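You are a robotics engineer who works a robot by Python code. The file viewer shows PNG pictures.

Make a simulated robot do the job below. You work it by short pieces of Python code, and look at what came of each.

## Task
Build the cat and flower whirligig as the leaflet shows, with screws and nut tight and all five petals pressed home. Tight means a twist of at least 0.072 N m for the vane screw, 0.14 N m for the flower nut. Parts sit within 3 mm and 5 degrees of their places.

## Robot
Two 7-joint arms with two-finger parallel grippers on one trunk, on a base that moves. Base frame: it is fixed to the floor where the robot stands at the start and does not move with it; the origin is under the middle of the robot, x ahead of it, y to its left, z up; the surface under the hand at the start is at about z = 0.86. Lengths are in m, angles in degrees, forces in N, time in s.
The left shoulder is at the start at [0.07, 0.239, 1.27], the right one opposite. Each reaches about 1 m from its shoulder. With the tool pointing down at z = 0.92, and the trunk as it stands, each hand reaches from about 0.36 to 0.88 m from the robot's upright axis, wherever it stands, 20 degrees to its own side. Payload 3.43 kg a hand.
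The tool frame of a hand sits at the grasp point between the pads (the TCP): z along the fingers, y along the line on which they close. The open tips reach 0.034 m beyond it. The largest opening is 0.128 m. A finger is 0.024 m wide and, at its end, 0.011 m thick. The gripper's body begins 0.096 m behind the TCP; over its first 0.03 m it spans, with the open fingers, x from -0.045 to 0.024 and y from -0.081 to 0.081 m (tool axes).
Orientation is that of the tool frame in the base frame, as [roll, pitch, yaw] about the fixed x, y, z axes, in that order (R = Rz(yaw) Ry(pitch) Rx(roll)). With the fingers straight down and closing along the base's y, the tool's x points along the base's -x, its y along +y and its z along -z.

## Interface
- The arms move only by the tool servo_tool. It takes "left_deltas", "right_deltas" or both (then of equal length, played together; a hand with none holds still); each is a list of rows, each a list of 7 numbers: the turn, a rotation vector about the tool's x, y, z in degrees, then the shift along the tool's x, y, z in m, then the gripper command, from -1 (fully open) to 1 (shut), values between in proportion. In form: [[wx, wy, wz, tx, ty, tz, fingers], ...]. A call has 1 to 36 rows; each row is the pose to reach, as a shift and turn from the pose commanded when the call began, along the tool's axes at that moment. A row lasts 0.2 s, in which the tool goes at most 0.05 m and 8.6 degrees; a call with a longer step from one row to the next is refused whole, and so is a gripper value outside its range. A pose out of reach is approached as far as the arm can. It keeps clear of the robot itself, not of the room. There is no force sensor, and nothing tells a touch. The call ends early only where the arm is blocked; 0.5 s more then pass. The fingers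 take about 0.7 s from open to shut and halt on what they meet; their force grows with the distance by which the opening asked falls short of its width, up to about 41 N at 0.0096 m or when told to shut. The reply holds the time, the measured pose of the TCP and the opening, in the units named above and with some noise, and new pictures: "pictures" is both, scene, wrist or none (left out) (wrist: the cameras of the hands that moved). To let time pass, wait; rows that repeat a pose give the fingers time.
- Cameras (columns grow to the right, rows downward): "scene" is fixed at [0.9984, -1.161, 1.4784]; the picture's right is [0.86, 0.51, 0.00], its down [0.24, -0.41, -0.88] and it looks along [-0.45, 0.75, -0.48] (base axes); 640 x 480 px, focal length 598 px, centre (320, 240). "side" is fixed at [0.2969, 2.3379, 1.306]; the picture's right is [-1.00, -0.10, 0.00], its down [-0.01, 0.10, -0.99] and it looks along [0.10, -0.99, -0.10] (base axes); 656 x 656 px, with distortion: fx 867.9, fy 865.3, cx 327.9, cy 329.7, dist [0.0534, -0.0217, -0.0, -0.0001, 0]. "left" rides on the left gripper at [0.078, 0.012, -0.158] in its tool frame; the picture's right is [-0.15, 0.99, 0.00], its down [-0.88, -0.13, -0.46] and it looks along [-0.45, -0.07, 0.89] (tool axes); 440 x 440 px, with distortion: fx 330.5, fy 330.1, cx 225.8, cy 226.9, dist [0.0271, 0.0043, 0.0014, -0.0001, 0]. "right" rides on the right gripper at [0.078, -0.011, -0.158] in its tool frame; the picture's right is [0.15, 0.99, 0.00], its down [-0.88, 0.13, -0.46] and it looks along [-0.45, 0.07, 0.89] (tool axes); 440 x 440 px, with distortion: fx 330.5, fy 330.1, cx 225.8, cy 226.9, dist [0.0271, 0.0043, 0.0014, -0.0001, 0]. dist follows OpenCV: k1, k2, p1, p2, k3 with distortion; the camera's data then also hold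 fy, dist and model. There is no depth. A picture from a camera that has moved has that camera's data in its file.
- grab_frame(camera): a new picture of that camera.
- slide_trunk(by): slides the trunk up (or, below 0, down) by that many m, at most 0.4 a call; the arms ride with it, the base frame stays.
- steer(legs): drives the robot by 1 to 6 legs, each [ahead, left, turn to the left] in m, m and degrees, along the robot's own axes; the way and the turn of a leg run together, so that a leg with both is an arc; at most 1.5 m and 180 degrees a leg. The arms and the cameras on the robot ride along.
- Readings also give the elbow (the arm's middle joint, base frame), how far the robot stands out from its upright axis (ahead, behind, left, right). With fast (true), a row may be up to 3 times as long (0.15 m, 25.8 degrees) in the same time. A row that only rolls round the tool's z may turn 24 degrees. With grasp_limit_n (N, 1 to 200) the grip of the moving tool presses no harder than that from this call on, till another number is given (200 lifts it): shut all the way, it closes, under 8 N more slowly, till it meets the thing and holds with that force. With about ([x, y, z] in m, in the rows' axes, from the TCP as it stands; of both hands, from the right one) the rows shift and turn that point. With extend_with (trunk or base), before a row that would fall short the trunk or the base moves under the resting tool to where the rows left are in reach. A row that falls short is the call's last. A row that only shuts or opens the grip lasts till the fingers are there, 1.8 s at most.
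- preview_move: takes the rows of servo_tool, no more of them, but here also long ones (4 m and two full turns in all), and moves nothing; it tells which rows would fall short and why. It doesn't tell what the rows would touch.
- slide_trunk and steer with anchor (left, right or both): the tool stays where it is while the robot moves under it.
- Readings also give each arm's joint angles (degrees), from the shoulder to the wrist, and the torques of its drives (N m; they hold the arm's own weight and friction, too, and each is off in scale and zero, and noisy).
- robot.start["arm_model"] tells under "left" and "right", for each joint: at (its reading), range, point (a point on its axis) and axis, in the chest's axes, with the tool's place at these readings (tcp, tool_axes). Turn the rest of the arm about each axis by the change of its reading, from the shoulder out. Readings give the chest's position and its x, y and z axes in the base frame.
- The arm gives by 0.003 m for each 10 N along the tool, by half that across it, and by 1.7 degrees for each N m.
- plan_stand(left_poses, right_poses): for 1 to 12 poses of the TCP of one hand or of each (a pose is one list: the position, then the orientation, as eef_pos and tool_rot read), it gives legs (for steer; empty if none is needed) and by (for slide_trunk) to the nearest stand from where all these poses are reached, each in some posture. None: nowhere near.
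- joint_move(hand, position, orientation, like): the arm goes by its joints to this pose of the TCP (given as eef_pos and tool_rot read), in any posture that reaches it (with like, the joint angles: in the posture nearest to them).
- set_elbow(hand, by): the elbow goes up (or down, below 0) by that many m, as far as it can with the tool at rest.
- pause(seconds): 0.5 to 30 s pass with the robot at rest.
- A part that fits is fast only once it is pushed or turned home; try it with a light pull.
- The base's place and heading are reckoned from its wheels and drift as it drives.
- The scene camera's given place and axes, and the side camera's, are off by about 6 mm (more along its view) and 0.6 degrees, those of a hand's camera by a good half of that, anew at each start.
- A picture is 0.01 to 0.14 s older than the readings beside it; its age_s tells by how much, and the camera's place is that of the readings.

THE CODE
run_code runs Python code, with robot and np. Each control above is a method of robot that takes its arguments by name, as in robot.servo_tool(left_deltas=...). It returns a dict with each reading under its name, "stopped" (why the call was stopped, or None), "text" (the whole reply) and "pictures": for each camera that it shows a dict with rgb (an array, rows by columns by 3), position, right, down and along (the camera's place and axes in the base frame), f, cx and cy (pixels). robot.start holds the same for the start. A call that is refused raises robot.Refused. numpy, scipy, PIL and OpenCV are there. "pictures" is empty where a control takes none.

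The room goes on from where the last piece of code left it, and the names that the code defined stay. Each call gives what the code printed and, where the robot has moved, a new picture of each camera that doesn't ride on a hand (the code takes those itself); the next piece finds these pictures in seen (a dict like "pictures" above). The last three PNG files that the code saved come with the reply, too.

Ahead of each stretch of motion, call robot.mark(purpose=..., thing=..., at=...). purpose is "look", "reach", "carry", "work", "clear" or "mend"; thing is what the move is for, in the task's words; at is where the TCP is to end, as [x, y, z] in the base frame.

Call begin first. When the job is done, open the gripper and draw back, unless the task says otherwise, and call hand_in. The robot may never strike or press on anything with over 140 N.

Request:
begin()

```text
The code runs in /workdir/runs/start0.
t: 0.0
left_eef_pos: [0.666, -0.089, 1.1626]
left_tool_rot: [179.9, -0.1, -179.9]
left_finger_gap: 0.1282
left_joint angles: [98.3, -1.0, -81.9, 63.1, -86.2, 100.7, -115.0]
left_joint torques: [35.1, 1.4, 10.54, -0.26, 0.16, 0.04, 0.36]
left_elbow: [0.4923, 0.2007, 1.335]
right_eef_pos: [0.3637, -0.4818, 1.2014]
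right_tool_rot: [179.9, -0.1, -179.9]
right_finger_gap: 0.128
right_joint angles: [12.7, 123.8, -8.6, 126.4, -59.5, 75.8, -153.9]
right_joint torques: [6.14, 18.69, 7.61, -3.96, -0.21, -0.02, 0.09]
right_elbow: [0.0502, -0.5982, 1.5072]
trunk travel left (down, up): [-0.75, 0.19]
robot x, y, heading: [-0.0002, -0.0012, 0.1]
stands out: [0.718, 0.299, 0.299, 0.688]
chest position: [0.005, -0.0032, 1.2702]
chest axes: [[1.0, 0.0, -0.0034], [0.0, 1.0, 0.0021], [0.0034, -0.0021, 1.0]]
at 0 s; pictures: scene, side
```

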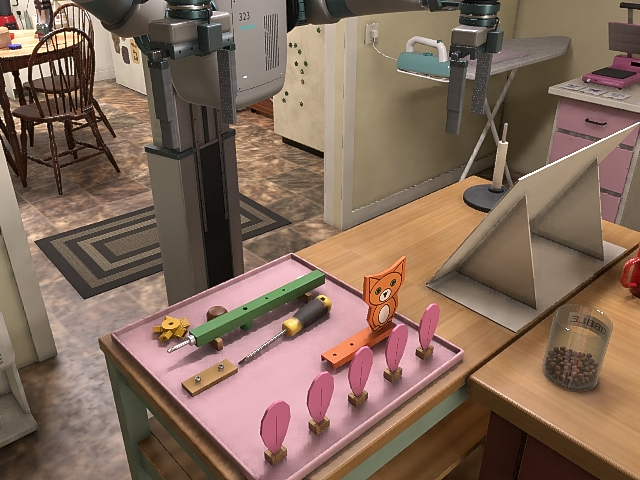

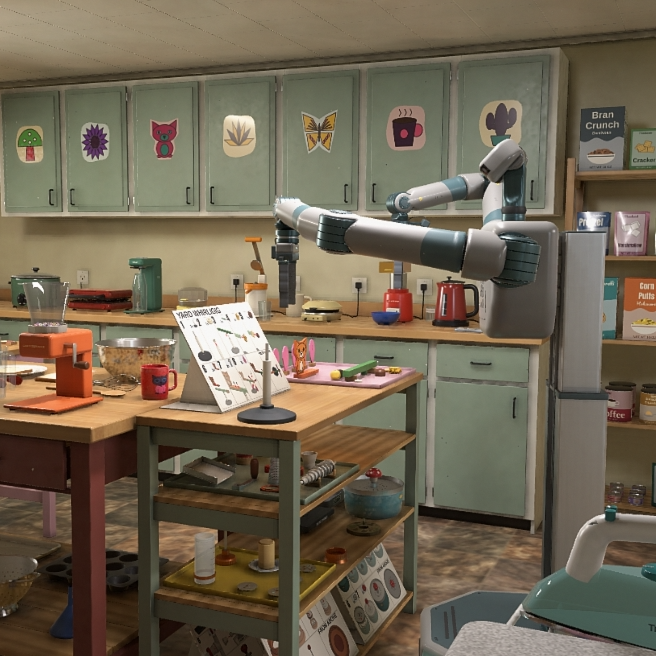

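```python
import numpy as np, cv2, json
from PIL import Image
print(robot.start.keys())
print(json.dumps(robot.start['arm_model'],default=str)[:4000])
for c in ['left','right','scene','side']:
    r=robot.grab_frame(camera=c)
    p=r['pictures'][c]
    print(c,{k:v for k,v in p.items() if k!='rgb'})
    globals()['p0_'+c]=p
Image.fromarray(p0_left['rgb']).resize((880,880),Image.LANCZOS).save('l.png')
Image.fromarray(p0_right['rgb']).resize((880,880),Image.LANCZOS).save('r.png')
Image.fromarray(p0_side['rgb'][280:440,150:430]).resize((1400,800),Image.LANCZOS).save('s.png')
```

```text
dict_keys(['stopped', 'text', 't', 'left_eef_pos', 'left_tool_rot', 'left_finger_gap', 'left_joint angles', 'left_joint torques', 'left_elbow', 'right_eef_pos', 'right_tool_rot', 'right_finger_gap', 'right_joint angles', 'right_joint torques', 'right_elbow', 'trunk travel left (down, up)', 'robot x, y, heading', 'stands out', 'chest position', 'chest axes', 'pictures', 'arm_model'])
{"left": {"at": [98.33, -1.02, -81.9, 63.07, -86.18, 100.7, -114.97], "range": [[-66.0, 170.0], [-23.0, 147.0], [-147.0, 147.0], [2.0, 144.0], [-164.0, 164.0], [-115.0, 115.0], [-172.0, 172.0]], "point": [[0.0657, 0.166, 0.0002], [0.0657, 0.2422, 0.0001], [0.1928, 0.2399, 0.0191], [0.4881, 0.2024, 0.0681], [0.562, 0.1206, 0.091], [0.6566, -0.0831, 0.1347], [0.657, -0.0833, 0.0797]], "axis": [[0.0, -1.0, 0.0021], [-0.1483, 0.0021, 0.9889], [-0.9888, 0.0175, -0.1483], [0.1443, -0.143, -0.9791], [-0.4137, 0.8902, -0.191], [0.9065, 0.4221, 0.0039], [-0.0058, 0.0033, 1.0]], "slides": [false, false, false, false, false, false, false], "tcp": [0.658, -0.0839, -0.1013], "tool_axes": [[-1.0, 0.0, -0.0058], [0.0, 1.0, -0.0033], [0.0058, -0.0033, -1.0]]}, "right": {"at": [12.72, 123.75, -8.57, 126.42, -59.52, 75.79, -153.85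], "range": [[-66.0, 170.0], [-23.0, 147.0], [-147.0, 147.0], [2.0, 144.0], [-164.0, 164.0], [-115.0, 115.0], [-172.0, 172.0]], "point": [[0.0657, -0.1606, 0.0009], [0.0657, -0.2367, 0.0011], [0.0497, -0.3434, 0.0709], [0.0449, -0.5951, 0.2371], [0.1547, -0.5726, 0.2273], [0.3542, -0.4749, 0.172], [0.3545, -0.4751, 0.117]], "axis": [[0.0, -1.0, 0.0021], [-0.9747, -0.0005, -0.2235], [-0.1242, -0.8303, 0.5433], [-0.0386, 0.5512, 0.8335], [0.8716, 0.4265, -0.2417], [-0.4408, 0.8976, -0.0054], [0.0058, -0.0032, -1.0]], "slides": [false, false, false, false, false, false, false], "tcp": [0.3556, -0.4757, -0.064], "tool_axes": [[-1.0, -0.0001, -0.0058], [-0.0001, 1.0, -0.0032], [0.0058, -0.0032, -1.0]]}}
left {'position': array([ 0.5878, -0.0785,  1.3215]), 'right': array([1.465e-01, 9.892e-01, 9.000e-04]), 'down': array([ 0.881 , -0.1309,  0.4549]), 'along': array([ 0.45  , -0.0659, -0.8906]), 'f': 330.5, 'cx': 225.8, 'cy': 226.9, 'fy': 330.1, 'dist': array([ 0.0271,  0.0043,  0.0014, -0.0001,  0.    ]), 'model': 'radial', 'age_s': 0.085}
right {'position': array([ 0.2871, -0.4921,  1.3589]), 'right': array([-0.1467,  0.9892,  0.0027]), 'down': array([0.881 , 0.1295, 0.455 ]), 'along': array([ 0.4498,  0.0691, -0.8905]), 'f': 330.5, 'cx': 225.8, 'cy': 226.9, 'fy': 330.1, 'dist': array([ 0.0271,  0.0043,  0.0014, -0.0001,  0.    ]), 'model': 'radial', 'age_s': 0.096}
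scene {'position': array([ 0.9984, -1.161 ,  1.4784]), 'right': array([0.8577, 0.5141, 0.    ]), 'down': array([ 0.2448, -0.4085, -0.8793]), 'along': array([-0.4521,  0.7542, -0.4762]), 'f': 597.5, 'cx': 320.0, 'cy': 240.0, 'age_s': 0.085}
side {'position': array([0.2969, 2.3379, 1.306 ]), 'right': array([-0.9951, -0.099 ,  0.    ]), 'down': array([-0.0104,  0.1042, -0.9945]), 'along': array([ 0.0985, -0.9896, -0.1047]), 'f': 867.9, 'cx': 327.9, 'cy': 329.7, 'fy': 865.3, 'dist': array([ 0.0534, -0.0217, -0.    , -0.0001,  0.    ]), 'model': 'radial', 'age_s': 0.101}
at 0 s; pictures: l.png, r.png, s.png
```

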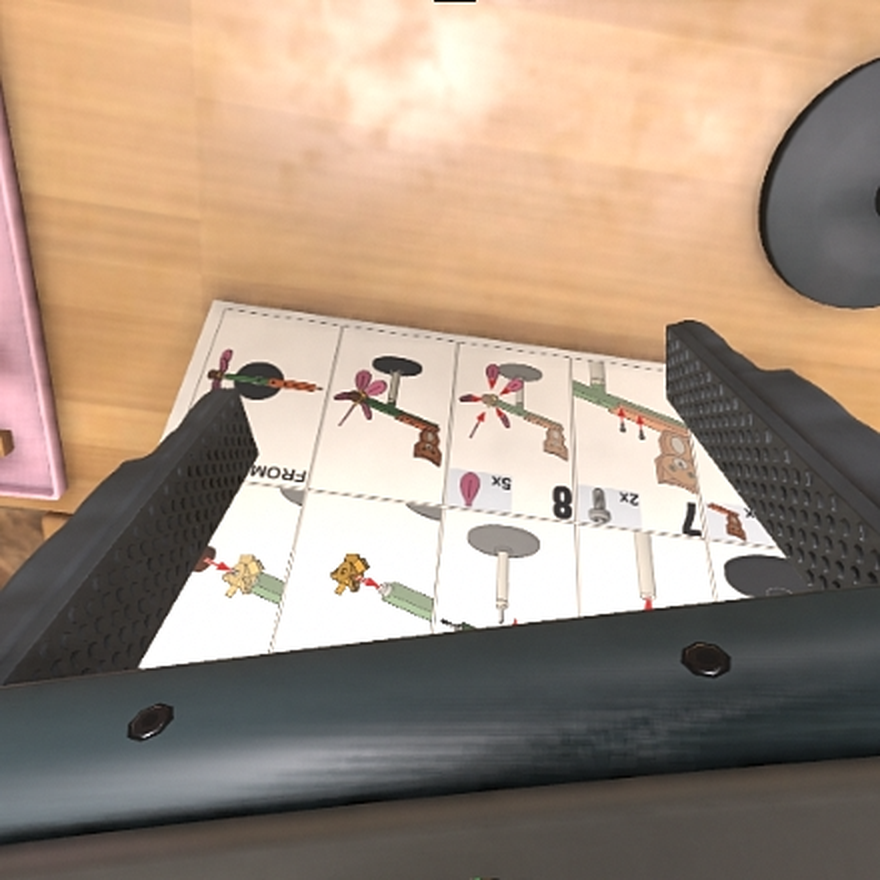

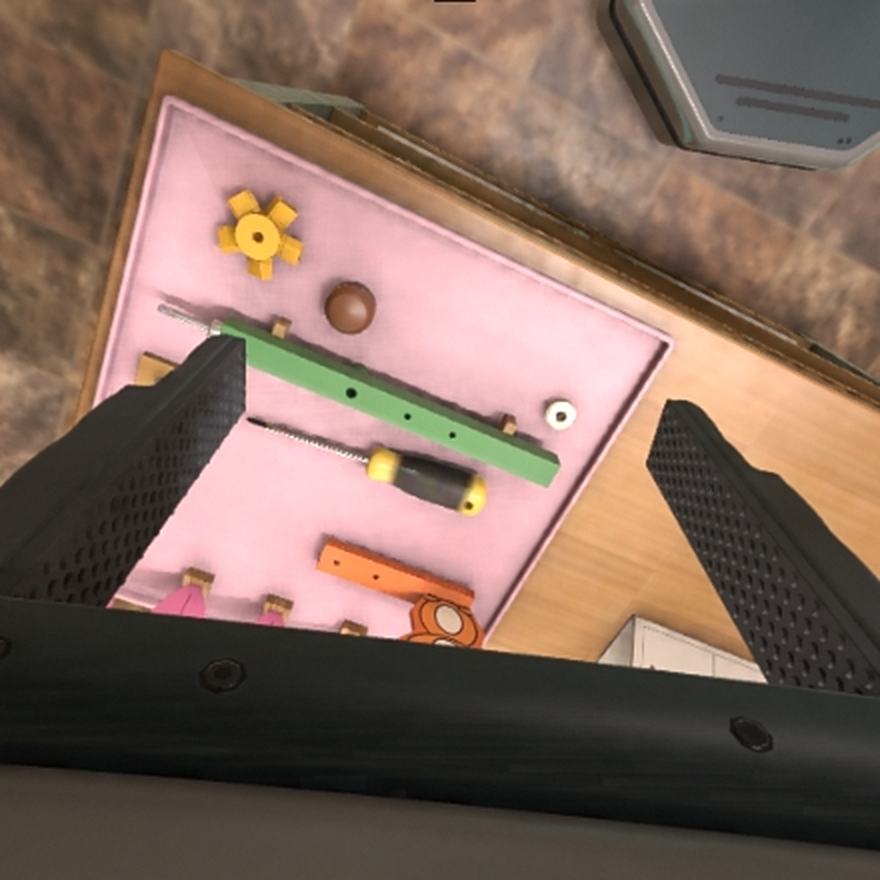

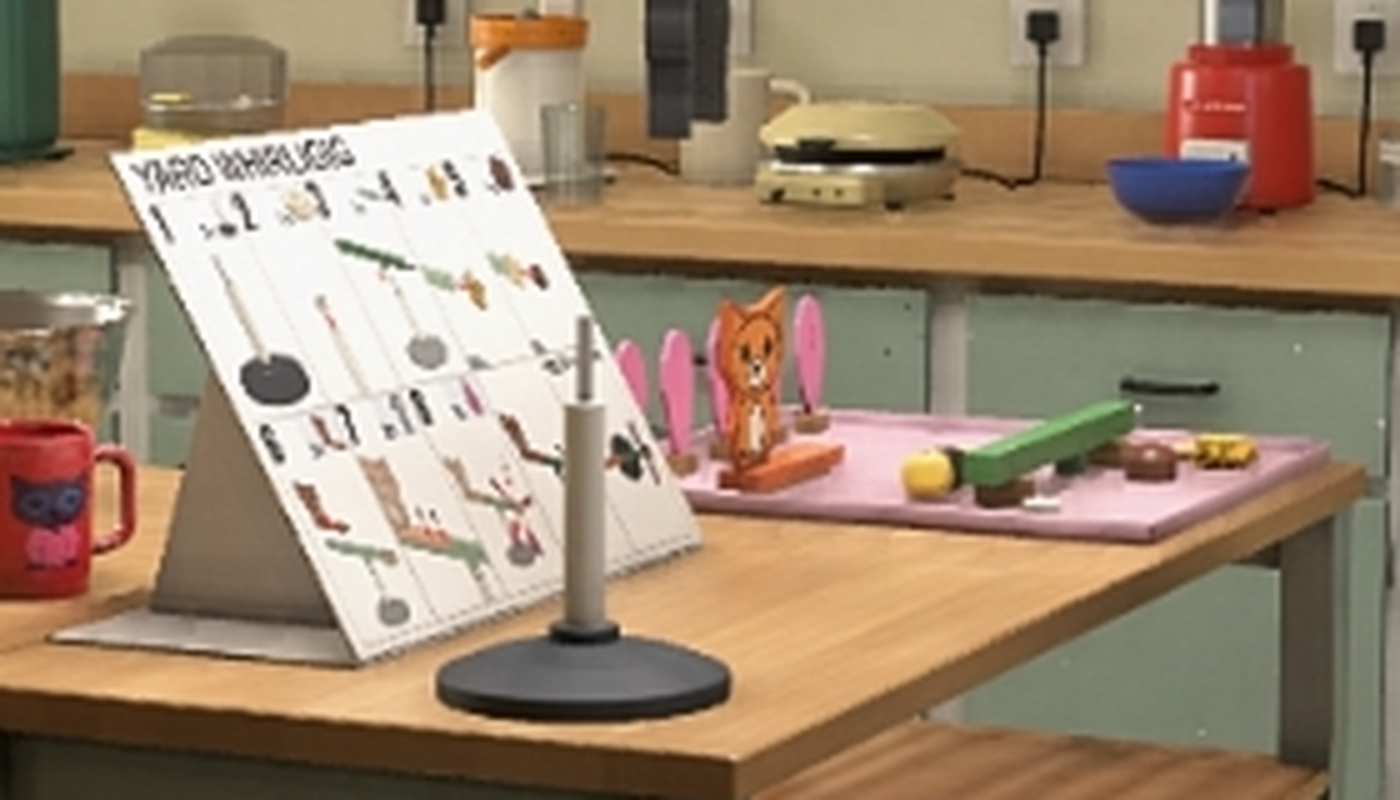

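```python
lib = r'''
import numpy as np, cv2
from PIL import Image, ImageDraw
from scipy.spatial.transform import Rotation as Rot, Slerp
np.set_printoptions(precision=4,suppress=True,linewidth=160)
def RPY(r): return Rot.from_euler('xyz',r,degrees=True).as_matrix()
def toRPY(R): return Rot.from_matrix(R).as_euler('xyz',degrees=True)
def rv(v): return Rot.from_rotvec(np.array(v,float),degrees=True).as_matrix()
def Rz(a): return rv([0,0,a])
def unit(v): v=np.array(v,float); return v/np.linalg.norm(v)
def camK(p):
    return np.array([[p['f'],0,p['cx']],[0,p.get('fy',p['f']),p['cy']],[0,0,1.]]), np.array(p.get('dist',np.zeros(5)),float)
def camR(p):
    M=np.stack([p['right'],p['down'],p['along']],1); u,s,vt=np.linalg.svd(M); return u@vt
def ray(p,uv):
    K,d=camK(p); n=cv2.undistortPoints(np.array(uv,float).reshape(1,1,2),K,d).ravel()
    return np.array(p['position'],float), unit(camR(p)@np.array([n[0],n[1],1]))
def proj(p,X):
    K,d=camK(p); X=np.atleast_2d(np.array(X,float)); Xc=(X-p['position'])@camR(p)
    return cv2.projectPoints(Xc,np.zeros(3),np.zeros(3),K,d)[0].reshape(-1,2)
def onz(p,uv,z):
    o,d=ray(p,uv); return o+d*(z-o[2])/d[2]
def onplane(p,uv,P,n):
    o,d=ray(p,uv); return o+d*np.dot(np.array(P)-o,n)/np.dot(d,n)
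def tri(obs):
    A=np.zeros((3,3));b=np.zeros(3)
    for p,uv in obs:
        o,d=ray(p,uv);M=np.eye(3)-np.outer(d,d);A+=M;b+=M@o
    X=np.linalg.solve(A,b)
    return X,[np.round(proj(p,X)[0]-uv,1).tolist() for p,uv in obs]
def crop(p,box,name,s=None,grid=True,pts=None,rot=False,gain=1.0):
    x0,y0,x1,y1=[int(v) for v in box]
    im=p['rgb'] if isinstance(p,dict) else p
    if s is None: s=max(1,int(1000/max(x1-x0,y1-y0)))
    M=np.array([[s,0,-x0*s+(s-1)/2],[0,s,-y0*s+(s-1)/2]],float)
    o=cv2.warpAffine(np.clip(im.astype(np.float32)*gain,0,255),M,((x1-x0)*s,(y1-y0)*s),flags=cv2.INTER_CUBIC)
    I=Image.fromarray(np.clip(o,0,255).astype(np.uint8)); D=ImageDraw.Draw(I)
    if grid:
        st=5 if max(x1-x0,y1-y0)<=70 else 10 if max(x1-x0,y1-y0)<=170 else 20
        for x in range((x0//st+1)*st,x1,st):
            X=(x-x0)*s+(s-1)/2; D.line([X,0,X,8],fill=(0,255,255)); D.text((X+2,8),str(x),fill=(0,255,255))
            for y in range((y0//st+1)*st,y1,st):
                Y=(y-y0)*s+(s-1)/2; D.rectangle([X-.5,Y-.5,X+.5,Y+.5],fill=(0,255,255))
        for y in range((y0//st+1)*st,y1,st):
            Y=(y-y0)*s+(s-1)/2; D.line([0,Y,8,Y],fill=(0,255,255)); D.text((10,Y-5),str(y),fill=(0,255,255))
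    if pts is not None:
        for q in np.atleast_2d(pts):
            X=(q[0]-x0)*s+(s-1)/2;Y=(q[1]-y0)*s+(s-1)/2
            D.ellipse([X-1.5,Y-1.5,X+1.5,Y+1.5],fill=(255,0,0))
    if rot: I=I.rotate(180)
    if name: I.save(name)
    return I
def stack(cam,n=6):
    ps=[robot.grab_frame(camera=cam)['pictures'][cam] for i in range(n)]
    p=dict(ps[-1]); p['rgb']=np.mean([q['rgb'].astype(np.float32) for q in ps],0)
    for k in ['position','right','down','along']: p[k]=np.mean([q[k] for q in ps],0)
    return p
'''
open('lib.py','w').write(lib); exec(lib)
S0=stack('scene');D0=stack('side');L0=stack('left');R0=stack('right')
print(L0['position'],R0['position'])
crop(S0,(100,240,480,480),'a.png',s=4)
crop(R0,(50,30,350,340),'b.png',s=4)
crop(S0,(420,100,640,340),'c.png',s=4)
r=robot.grab_frame(camera='left');print(r['text'])
```

```text
[ 0.5878 -0.0785  1.3215] [ 0.2871 -0.4921  1.3589]
taken
at 0 s; pictures: a.png, b.png, c.png
```

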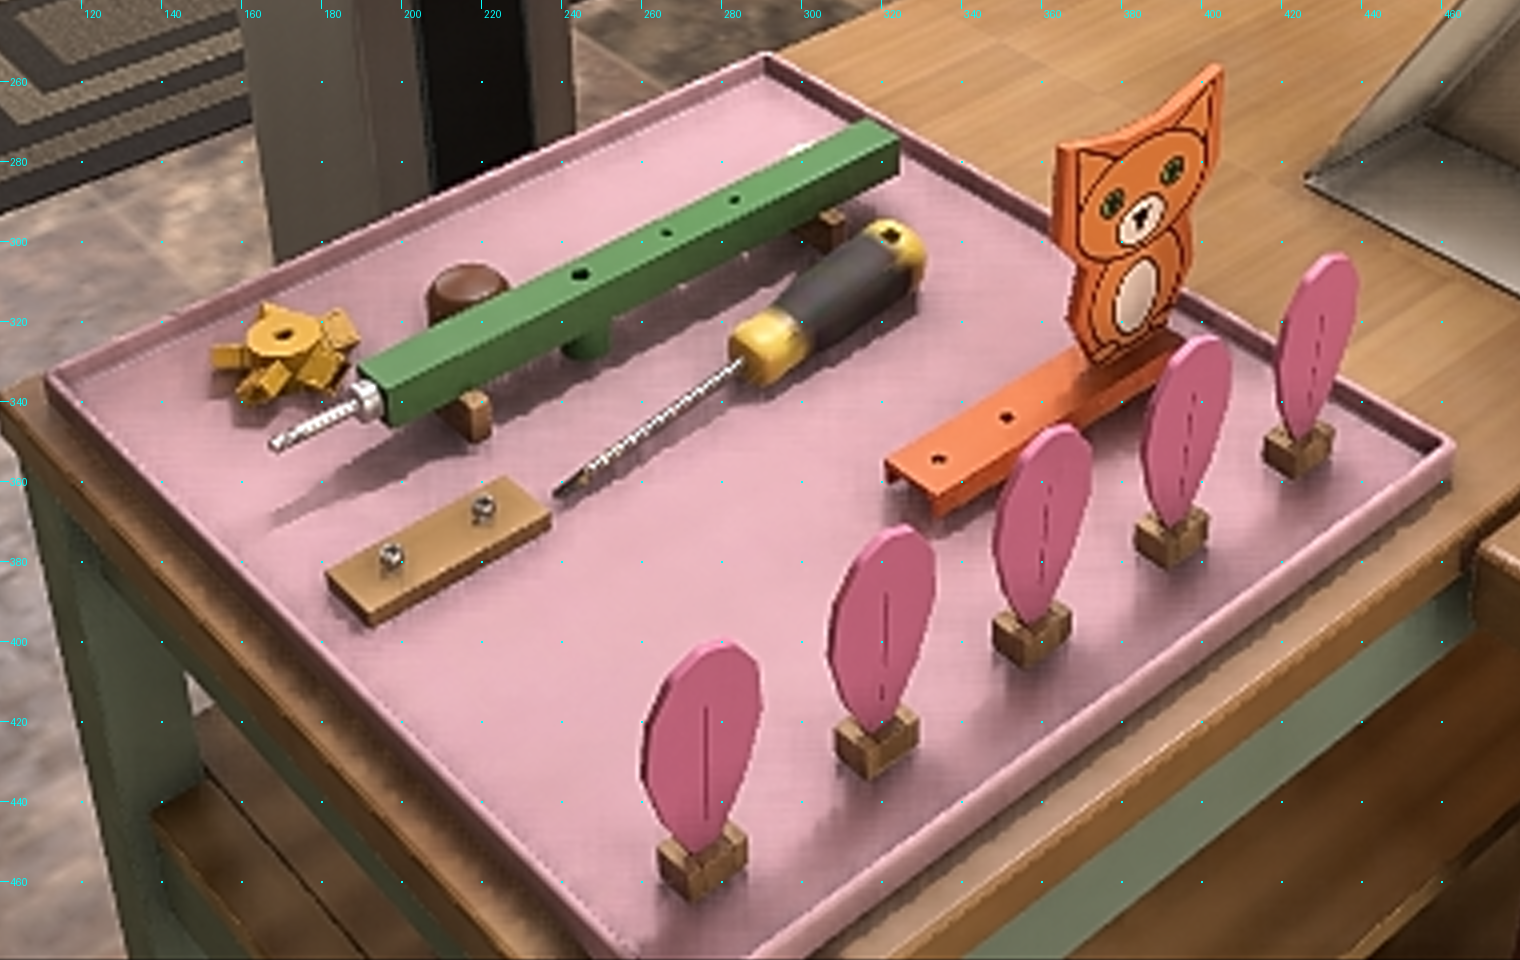

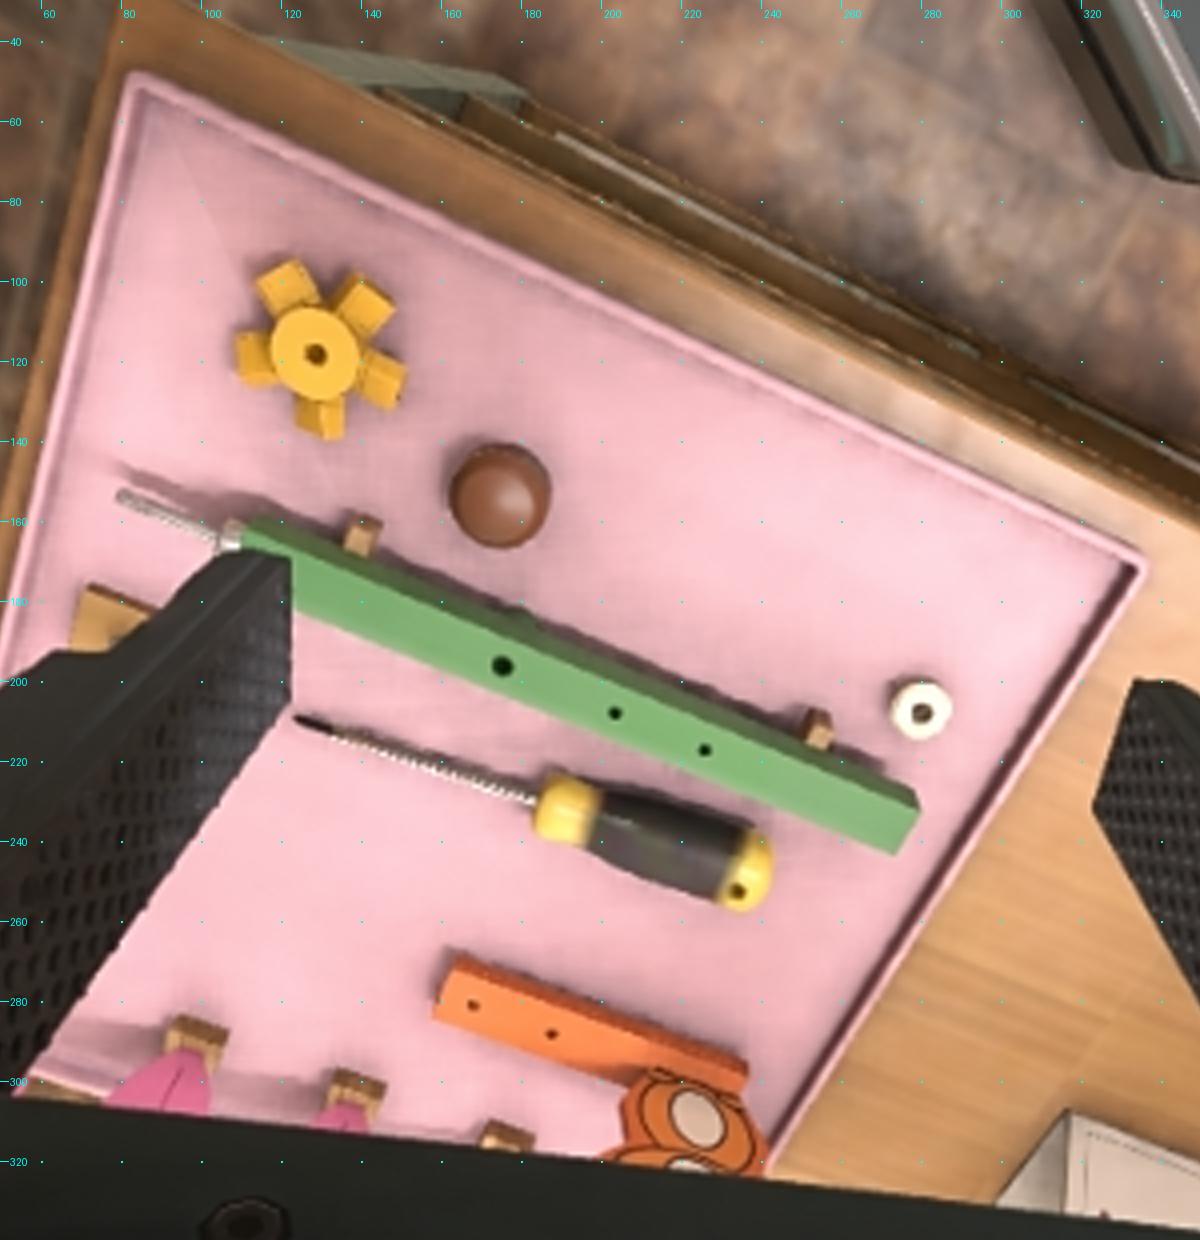

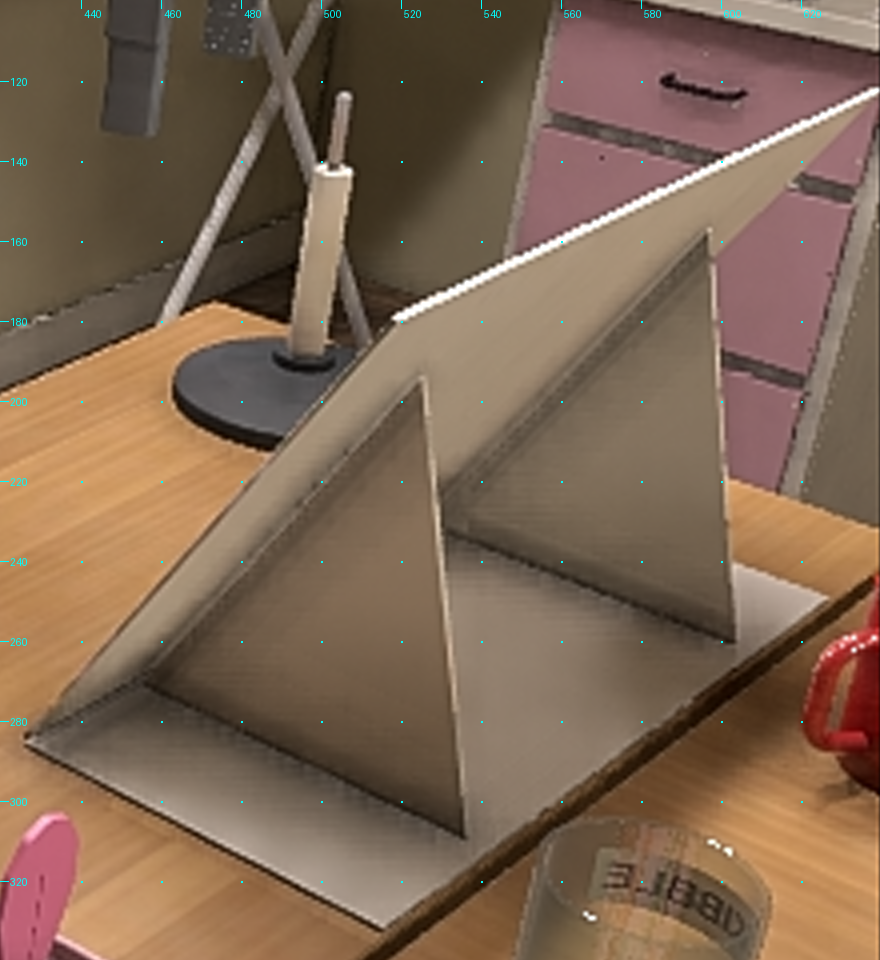

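```python
pts={
'beam_piv':[(S0,(244.6,308)),(R0,(175.2,196.2))],
'beam_h1':[(S0,(266.2,297.7)),(R0,(203.2,207.8))],
'beam_h2':[(S0,(283.2,289.6)),(R0,(225.7,217))],
'hub':[(S0,(170.5,323)),(R0,(128.6,118))],
'axle_tip':[(S0,(167.5,350.7)),(R0,(79,153))],
'sd_tip':[(S0,(238.2,363.3)),(R0,(123,209))],
'sd_hole':[(S0,(322.4,298.3)),(R0,(234,252.3))],
'vane_h1':[(S0,(334.3,354.2)),(R0,(167.8,280.8))],
'vane_h2':[(S0,(351.2,343.8)),(R0,(187.5,288))],
'tray_c1':[(S0,(291,253.2)),(R0,(335.5,170.5))],
'tray_c2':[(S0,(111.5,334)),(R0,(82,48))],
'beam_end':[(S0,(316,269.3)),(R0,(279.5,231.5))],
'pin_top':[(S0,(505.5,123)),(D0,(150+584/5-.4,280+316/5-.4))],
'post_top':[(S0,(503,142.3)),(D0,(150+586/5-.4,280+403/5-.4))],
'leaf_br':[(S0,(426,284)),(L0,(108,150)),(R0,(317,307)),(D0,(150+703/5-.4,280+546/5-.4))],
'leaf_tr':[(S0,(518,179)),(D0,(150+487/5-.4,280+110/5-.4))],
}
for k,v in pts.items(): print(k,*tri(v))
print('leaf bl',onz(D0,(150+360/5,280+662/5),0.86))
for k,uv in dict(washer=(280,207),nut=(174.5,153.5)).items(): print(k,onz(R0,uv,0.87))
for uv in [(275,455),(319,424),(357,397),(392,373),(424,351)]: print('petal',onz(S0,uv,0.88))
for uv in [(197.5,378),(220.3,366.3)]: print('screw',onz(S0,uv,0.88))
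crop(D0,(220,320,430,430),'a.png',s=7)
```

```text
beam_piv [ 0.4755 -0.5347  0.9142] [[-1.9, 0.7], [1.5, 1.8]]
beam_h1 [ 0.4883 -0.4924  0.9139] [[-2.0, 0.9], [1.6, 2.0]]
beam_h2 [ 0.4987 -0.4572  0.9135] [[-2.1, 1.0], [1.6, 2.1]]
hub [ 0.3794 -0.6077  0.8946] [[-1.5, 0.2], [1.3, 1.5]]
axle_tip [ 0.4346 -0.6714  0.9045] [[-1.9, 0.2], [1.6, 1.5]]
sd_tip [ 0.5238 -0.6179  0.8794] [[-2.2, 0.6], [1.5, 1.6]]
sd_hole [ 0.5635 -0.4341  0.9043] [[-2.0, 1.2], [1.5, 2.0]]
vane_h1 [ 0.6457 -0.5371  0.8903] [[-2.3, 1.3], [1.4, 1.8]]
vane_h2 [ 0.6562 -0.5019  0.8905] [[-2.1, 1.3], [1.3, 1.8]]
tray_c1 [ 0.4132 -0.3049  0.8852] [[-2.0, 1.2], [1.9, 2.4]]
tray_c2 [ 0.3059 -0.6681  0.8836] [[-1.7, -0.1], [1.8, 1.9]]
beam_end [ 0.5121 -0.3715  0.9128] [[-2.2, 1.4], [1.9, 2.5]]
pin_top [0.6628 0.2429 1.0494] [[-2.3, -0.5], [-2.2, 0.3]]
post_top [0.6647 0.2343 1.0047] [[-2.7, -0.6], [-2.6, 0.4]]
leaf_br [ 0.6777 -0.2518  0.8615] [[-3.8, 5.2], [3.7, -0.1], [2.4, -2.3], [-2.5, -4.1]]
leaf_tr [ 0.8094 -0.2537  1.115 ] [[-5.1, -0.7], [-2.6, 0.0]]
leaf bl [0.7856 0.1762 0.86  ]
washer [ 0.4856 -0.373   0.87  ]
nut [ 0.4235 -0.5478  0.87  ]
petal [ 0.6748 -0.7318  0.88  ]
petal [ 0.6955 -0.6583  0.88  ]
petal [ 0.7153 -0.5868  0.88  ]
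petal [ 0.7364 -0.5152  0.88  ]
petal [ 0.7577 -0.4426  0.88  ]
screw [ 0.4951 -0.6726  0.88  ]
screw [ 0.5072 -0.6349  0.88  ]
at 0 s; pictures: a.png
```

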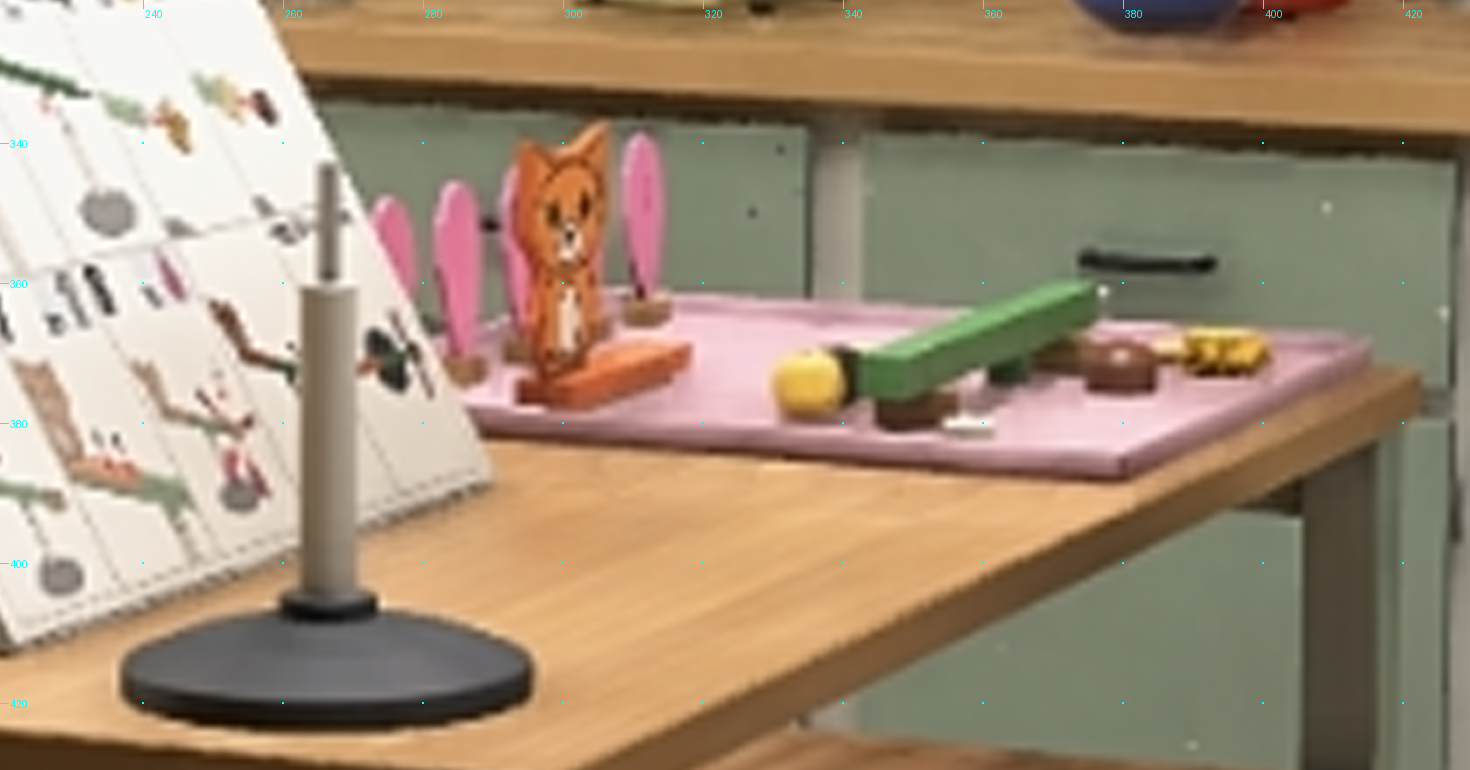

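```python
lib2 = r'''
from scipy.ndimage import gaussian_filter1d
CMD={}; LAST={}; GRIP={'left':-1.,'right':-1.}
def meas(h,r=None):
    r=r or LAST['r']; return np.array(r[h+'_eef_pos'],float),RPY(r[h+'_tool_rot'])
def sync(h): CMD[h]=meas(h)
def gcmd(gap): return float(np.clip(1-2*gap/0.128,-1,1))
def ang(Ra,Rb): return np.degrees(np.linalg.norm(Rot.from_matrix(Ra.T@Rb).as_rotvec()))
def frame(z,y=None,x=None):
    z=unit(z)
    if y is not None:
        y=unit(np.array(y,float)-z*np.dot(y,z)); x=np.cross(y,z)
    else:
        x=unit(np.array(x,float)-z*np.dot(x,z)); y=np.cross(z,x)
    return np.stack([x,y,z],1)
def down(yaw,tilt=0):
    # fingers down; camera side faces the robot for yaw=0; tilt>0 leans the fingers forward
    return Rz(yaw)@rv([0,-tilt,0])@np.diag([-1.,1,-1])
def traj(h,wps,v=0.04,w=7.0,smooth=1.0,start=None,ease=2):
    """wps: list of (p,R,grip[,speed factor]); returns list of (p,R,g), one for each row"""
    p,R=start or CMD[h]; g=GRIP[h]
    P=[np.array(p)];Q=[Rot.from_matrix(R).as_quat()];G=[g];K=20
    for wp in wps:
        p2=p if wp[0] is None else np.array(wp[0],float); R2=R if wp[1] is None else wp[1]; g2=g if wp[2] is None else wp[2]
        f=wp[3] if len(wp)>3 else 1
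        n=max(np.linalg.norm(p2-p)/(v*f),ang(R,R2)/w,0.3); m=int(np.ceil(n*K))
        d=Rot.from_matrix(R.T@R2).as_rotvec()
        for i in range(1,m+1):
            t=i/m; P.append(p+(p2-p)*t); q=Rot.from_matrix(R@Rot.from_rotvec(d*t).as_matrix()).as_quat()
            Q.append(q if q@Q[-1]>0 else -q); G.append(g+(g2-g)*t)
        p,R,g=p2,R2,g2
    A=np.hstack([np.array(P),np.array(Q),np.array(G)[:,None]]); end=A[-1].copy()
    if smooth>0:
        pad=int(1.5*smooth*K); A=np.vstack([[A[0]]*pad,A,[A[-1]]*pad]); A=gaussian_filter1d(A,smooth*K*0.75,axis=0,mode='nearest',truncate=2.0)
    n=int(np.ceil((len(A)-1)/K)); idx=np.linspace(0,len(A)-1,n+1)[1:]
    B=np.array([A[int(round(i))] for i in idx]); B[-1]=end
    return [(b[:3],Rot.from_quat(b[3:7]).as_matrix(),float(np.clip(b[7],-1,1))) for b in B]
def rows(h,T,base=None):
    p,R=base or CMD[h]
    return [[*map(float,Rot.from_matrix(R.T@R2).as_rotvec(degrees=True)),*map(float,R.T@(p2-p)),float(g)] for p2,R2,g in T]
def show(r,hs=('left','right')):
    for h in hs:
        p,R=meas(h,r); e=p-CMD[h][0]; er=Rot.from_matrix(R@CMD[h][1].T).as_rotvec(degrees=True)
        print(h,'t',r.get('t'),p,np.round(r[h+'_tool_rot'],1),'gap',r[h+'_finger_gap'],'err mm',np.round(e*1000,1),'deg',np.round(er,2))
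        print('   q',r[h+'_joint angles'],'tau',r[h+'_joint torques'],'elb',r[h+'_elbow'])
LOG=[]
def play(left=None,right=None,quiet=False,**kw):
    T={h:list(t) for h,t in (('left',left),('right',right)) if t is not None}
    n=max(len(t) for t in T.values())
    for h in T: T[h]+= [T[h][-1]]*(n-len(T[h]))
    k=int(np.ceil(n/36)); cuts=[int(round(i*n/k)) for i in range(k+1)]
    for a,b in zip(cuts[:-1],cuts[1:]):
        r=robot.servo_tool(**{h+'_deltas':rows(h,T[h][a:b]) for h in T},**kw)
        LAST['r']=r; LOG.append({k:v for k,v in r.items() if k!='pictures'})
        for h in T: CMD[h]=(T[h][b-1][0].copy(),T[h][b-1][1].copy()); GRIP[h]=T[h][b-1][2]
        if r['stopped']:
            print('STOPPED',r['stopped']); print(r['text']); show(r,T.keys())
            for h in T: sync(h)
            return r
    if not quiet: show(r,T.keys())
    return r
def go(h,wps,v=0.04,w=7.0,smooth=1.0,**kw): return play(**{h:traj(h,wps,v,w,smooth)},**kw)
def grip(h,g,n=1,**kw): return play(**{h:[(CMD[h][0],CMD[h][1],g)]*n},**kw)
def prev(h,T):
    if len(T)>36: T=[T[int(round(i))] for i in np.linspace(0,len(T)-1,36)]
    r=robot.preview_move(**{h+'_deltas':rows(h,T)}); print(r['text']); return r
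def mark(purpose,thing,at): robot.mark(purpose=purpose,thing=thing,at=[float(x) for x in at])
'''
open('lib2.py','w').write(lib2); exec(lib2)
LAST['r']=robot.start; sync('left'); sync('right')
r=robot.grab_frame(camera='left'); print({k:v for k,v in r.items() if k!='pictures'})
CAMP={'left':np.array([0.078,0.012,-0.158]),'right':np.array([0.078,-0.011,-0.158])}
CAMR={}
for h,p in (('left',L0),('right',R0)):
    tp,tR=meas(h); CAMR[h]=tR.T@camR(p); print(h,tR.T@(p['position']-tp)); print(CAMR[h])
def vcam(h,p,R):
    C=R@CAMR[h]; return dict(position=p+R@CAMP[h],right=C[:,0],down=C[:,1],along=C[:,2],f=330.5,fy=330.1,cx=225.8,cy=226.9,dist=L0['dist'])
leaf=np.array([[0.678,-0.252,0.86],[0.786,0.176,0.86],[0.917,0.15,1.115],[0.809,-0.28,1.115]])
Rl=down(-7,42); pl=np.array([0.625,-0.025,1.15])
print(proj(vcam('left',pl,Rl),leaf))
T=traj('left',[(pl,Rl,-1)]); print(len(T)); prev('left',T)
```

```text
{'stopped': None, 'text': 'taken', 'taken': ''}
left [ 0.0785  0.0109 -0.1587]
[[-0.1482 -0.8799 -0.4515]
 [ 0.989  -0.1316 -0.0682]
 [ 0.0006 -0.4566  0.8897]]
right [ 0.0769 -0.0099 -0.1574]
[[ 0.145  -0.8804 -0.4514]
 [ 0.9894  0.1287  0.0668]
 [-0.0007 -0.4563  0.8898]]
[[ 10.3947  32.2353]
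 [400.0808  10.2344]
 [408.6473 251.7936]
 [ 53.8903 285.0993]]
10
every row is in reach
at 0 s; pictures: scene, side
```

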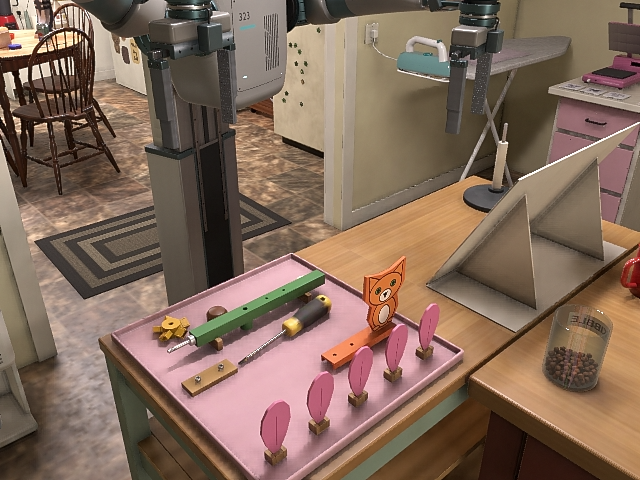

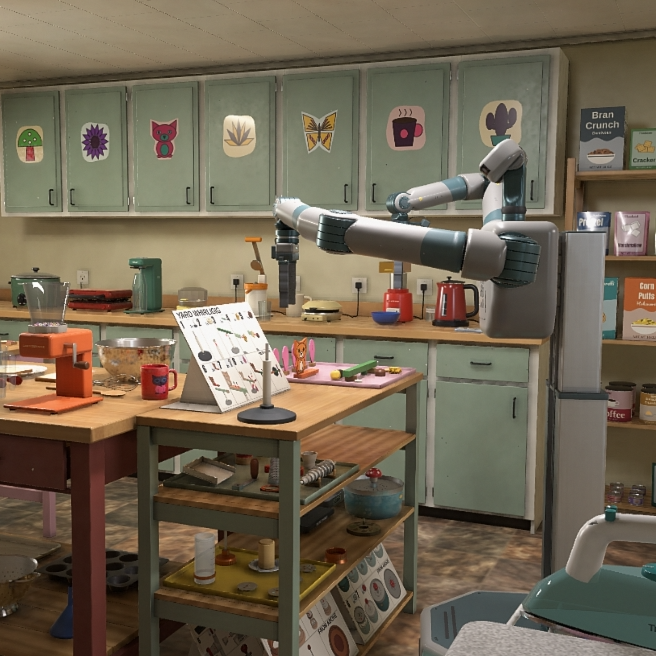

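```python
Rl=down(-7,46); pl=np.array([0.612,-0.02,1.16])
print(proj(vcam('left',pl,Rl),leaf))
mark('look','leaflet',pl)
r=go('left',[(pl,Rl,-1)])
L1=stack('left',8)
crop(L1,(0,0,440,320),'a.png',s=3,grid=False,rot=True)
```

```text
[[  3.8742  15.6796]
 [395.055   -7.6914]
 [396.3469 232.9734]
 [ 57.8411 266.7025]]
left t 3.2 [ 0.6107 -0.0182  1.1605] [-179.7   45.9  173.3] gap 0.1282 err mm [-1.3  1.8  0.5] deg [-0.2   0.12  0.08]
   q [100.3, 18.0, -91.7, 121.2, -126.7, 91.2, -83.1] tau [30.0, 0.75, 11.78, -0.95, -0.59, 0.16, 0.36] elb [0.4821, 0.344, 1.3447]
at 3 s; pictures: scene, side, a.png
```

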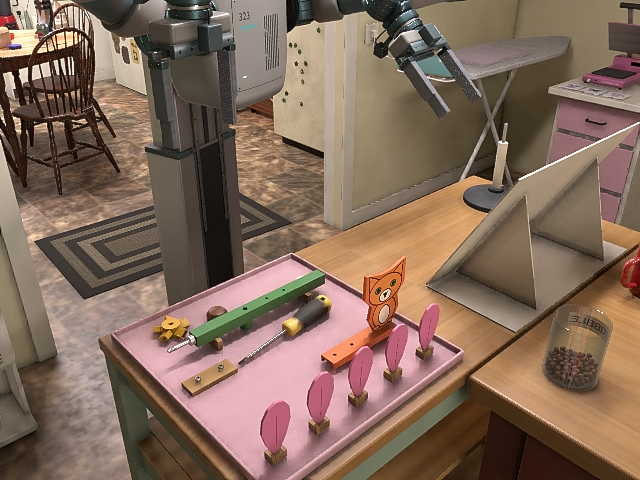

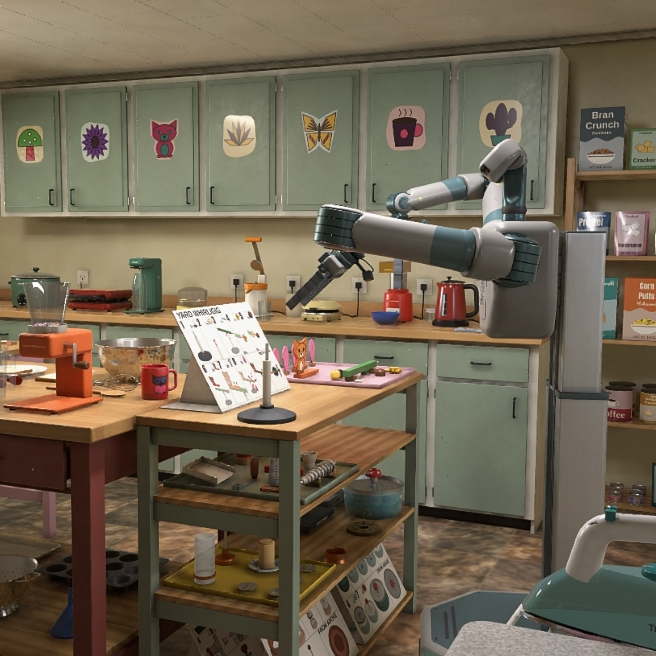

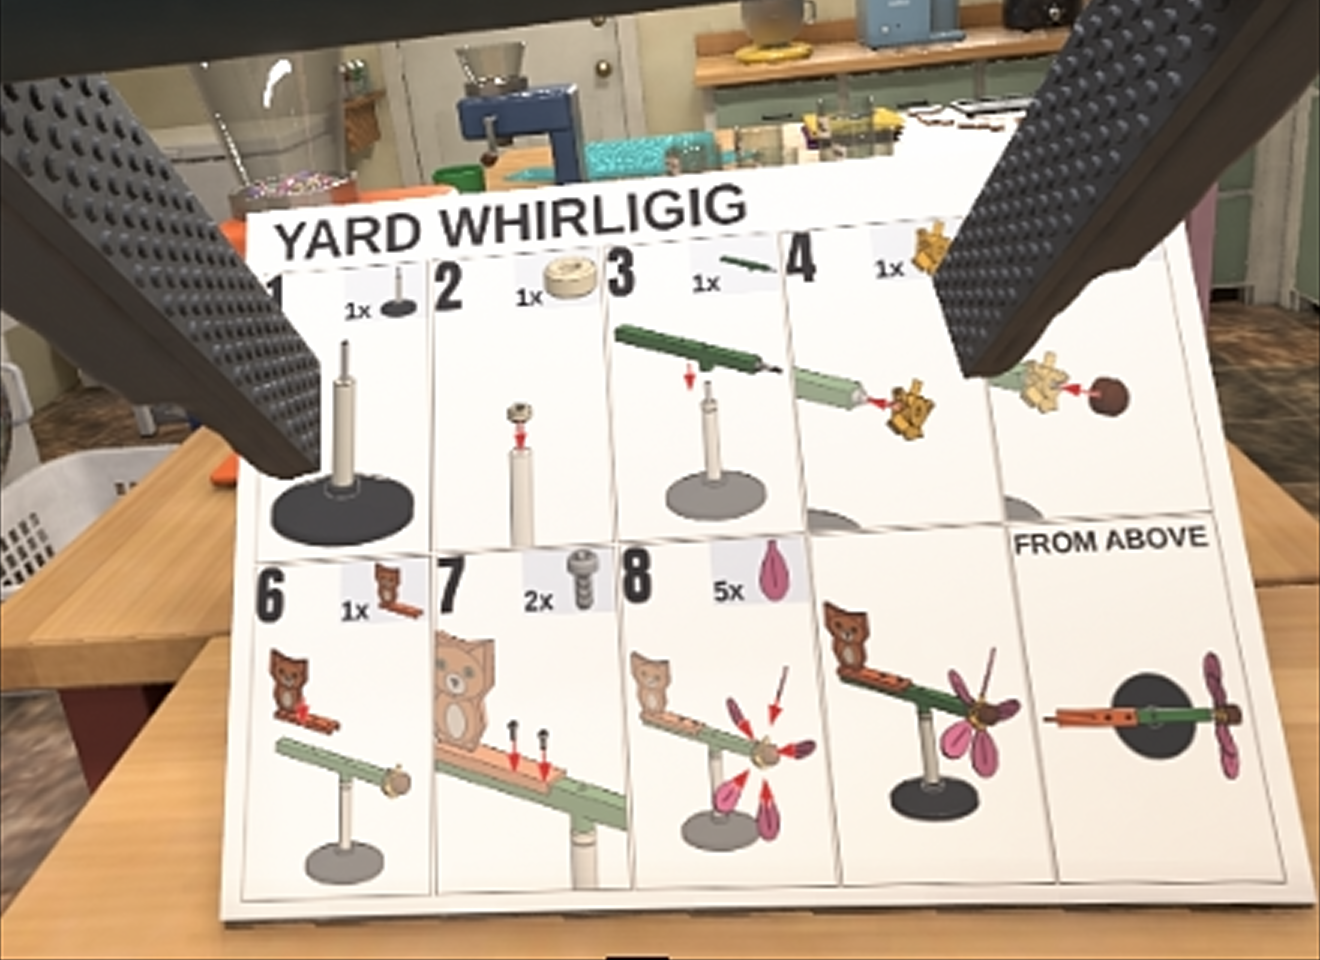

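```python
crop(L1,(30,135,190,255),'a.png',s=9,grid=False,rot=True)
crop(L1,(10,15,240,145),'b.png',s=7,grid=False,rot=True)
crop(L1,(170,15,370,245),'c.png',s=6,grid=False,rot=True)
```

```text
at 3 s; pictures: a.png, b.png, c.png
```

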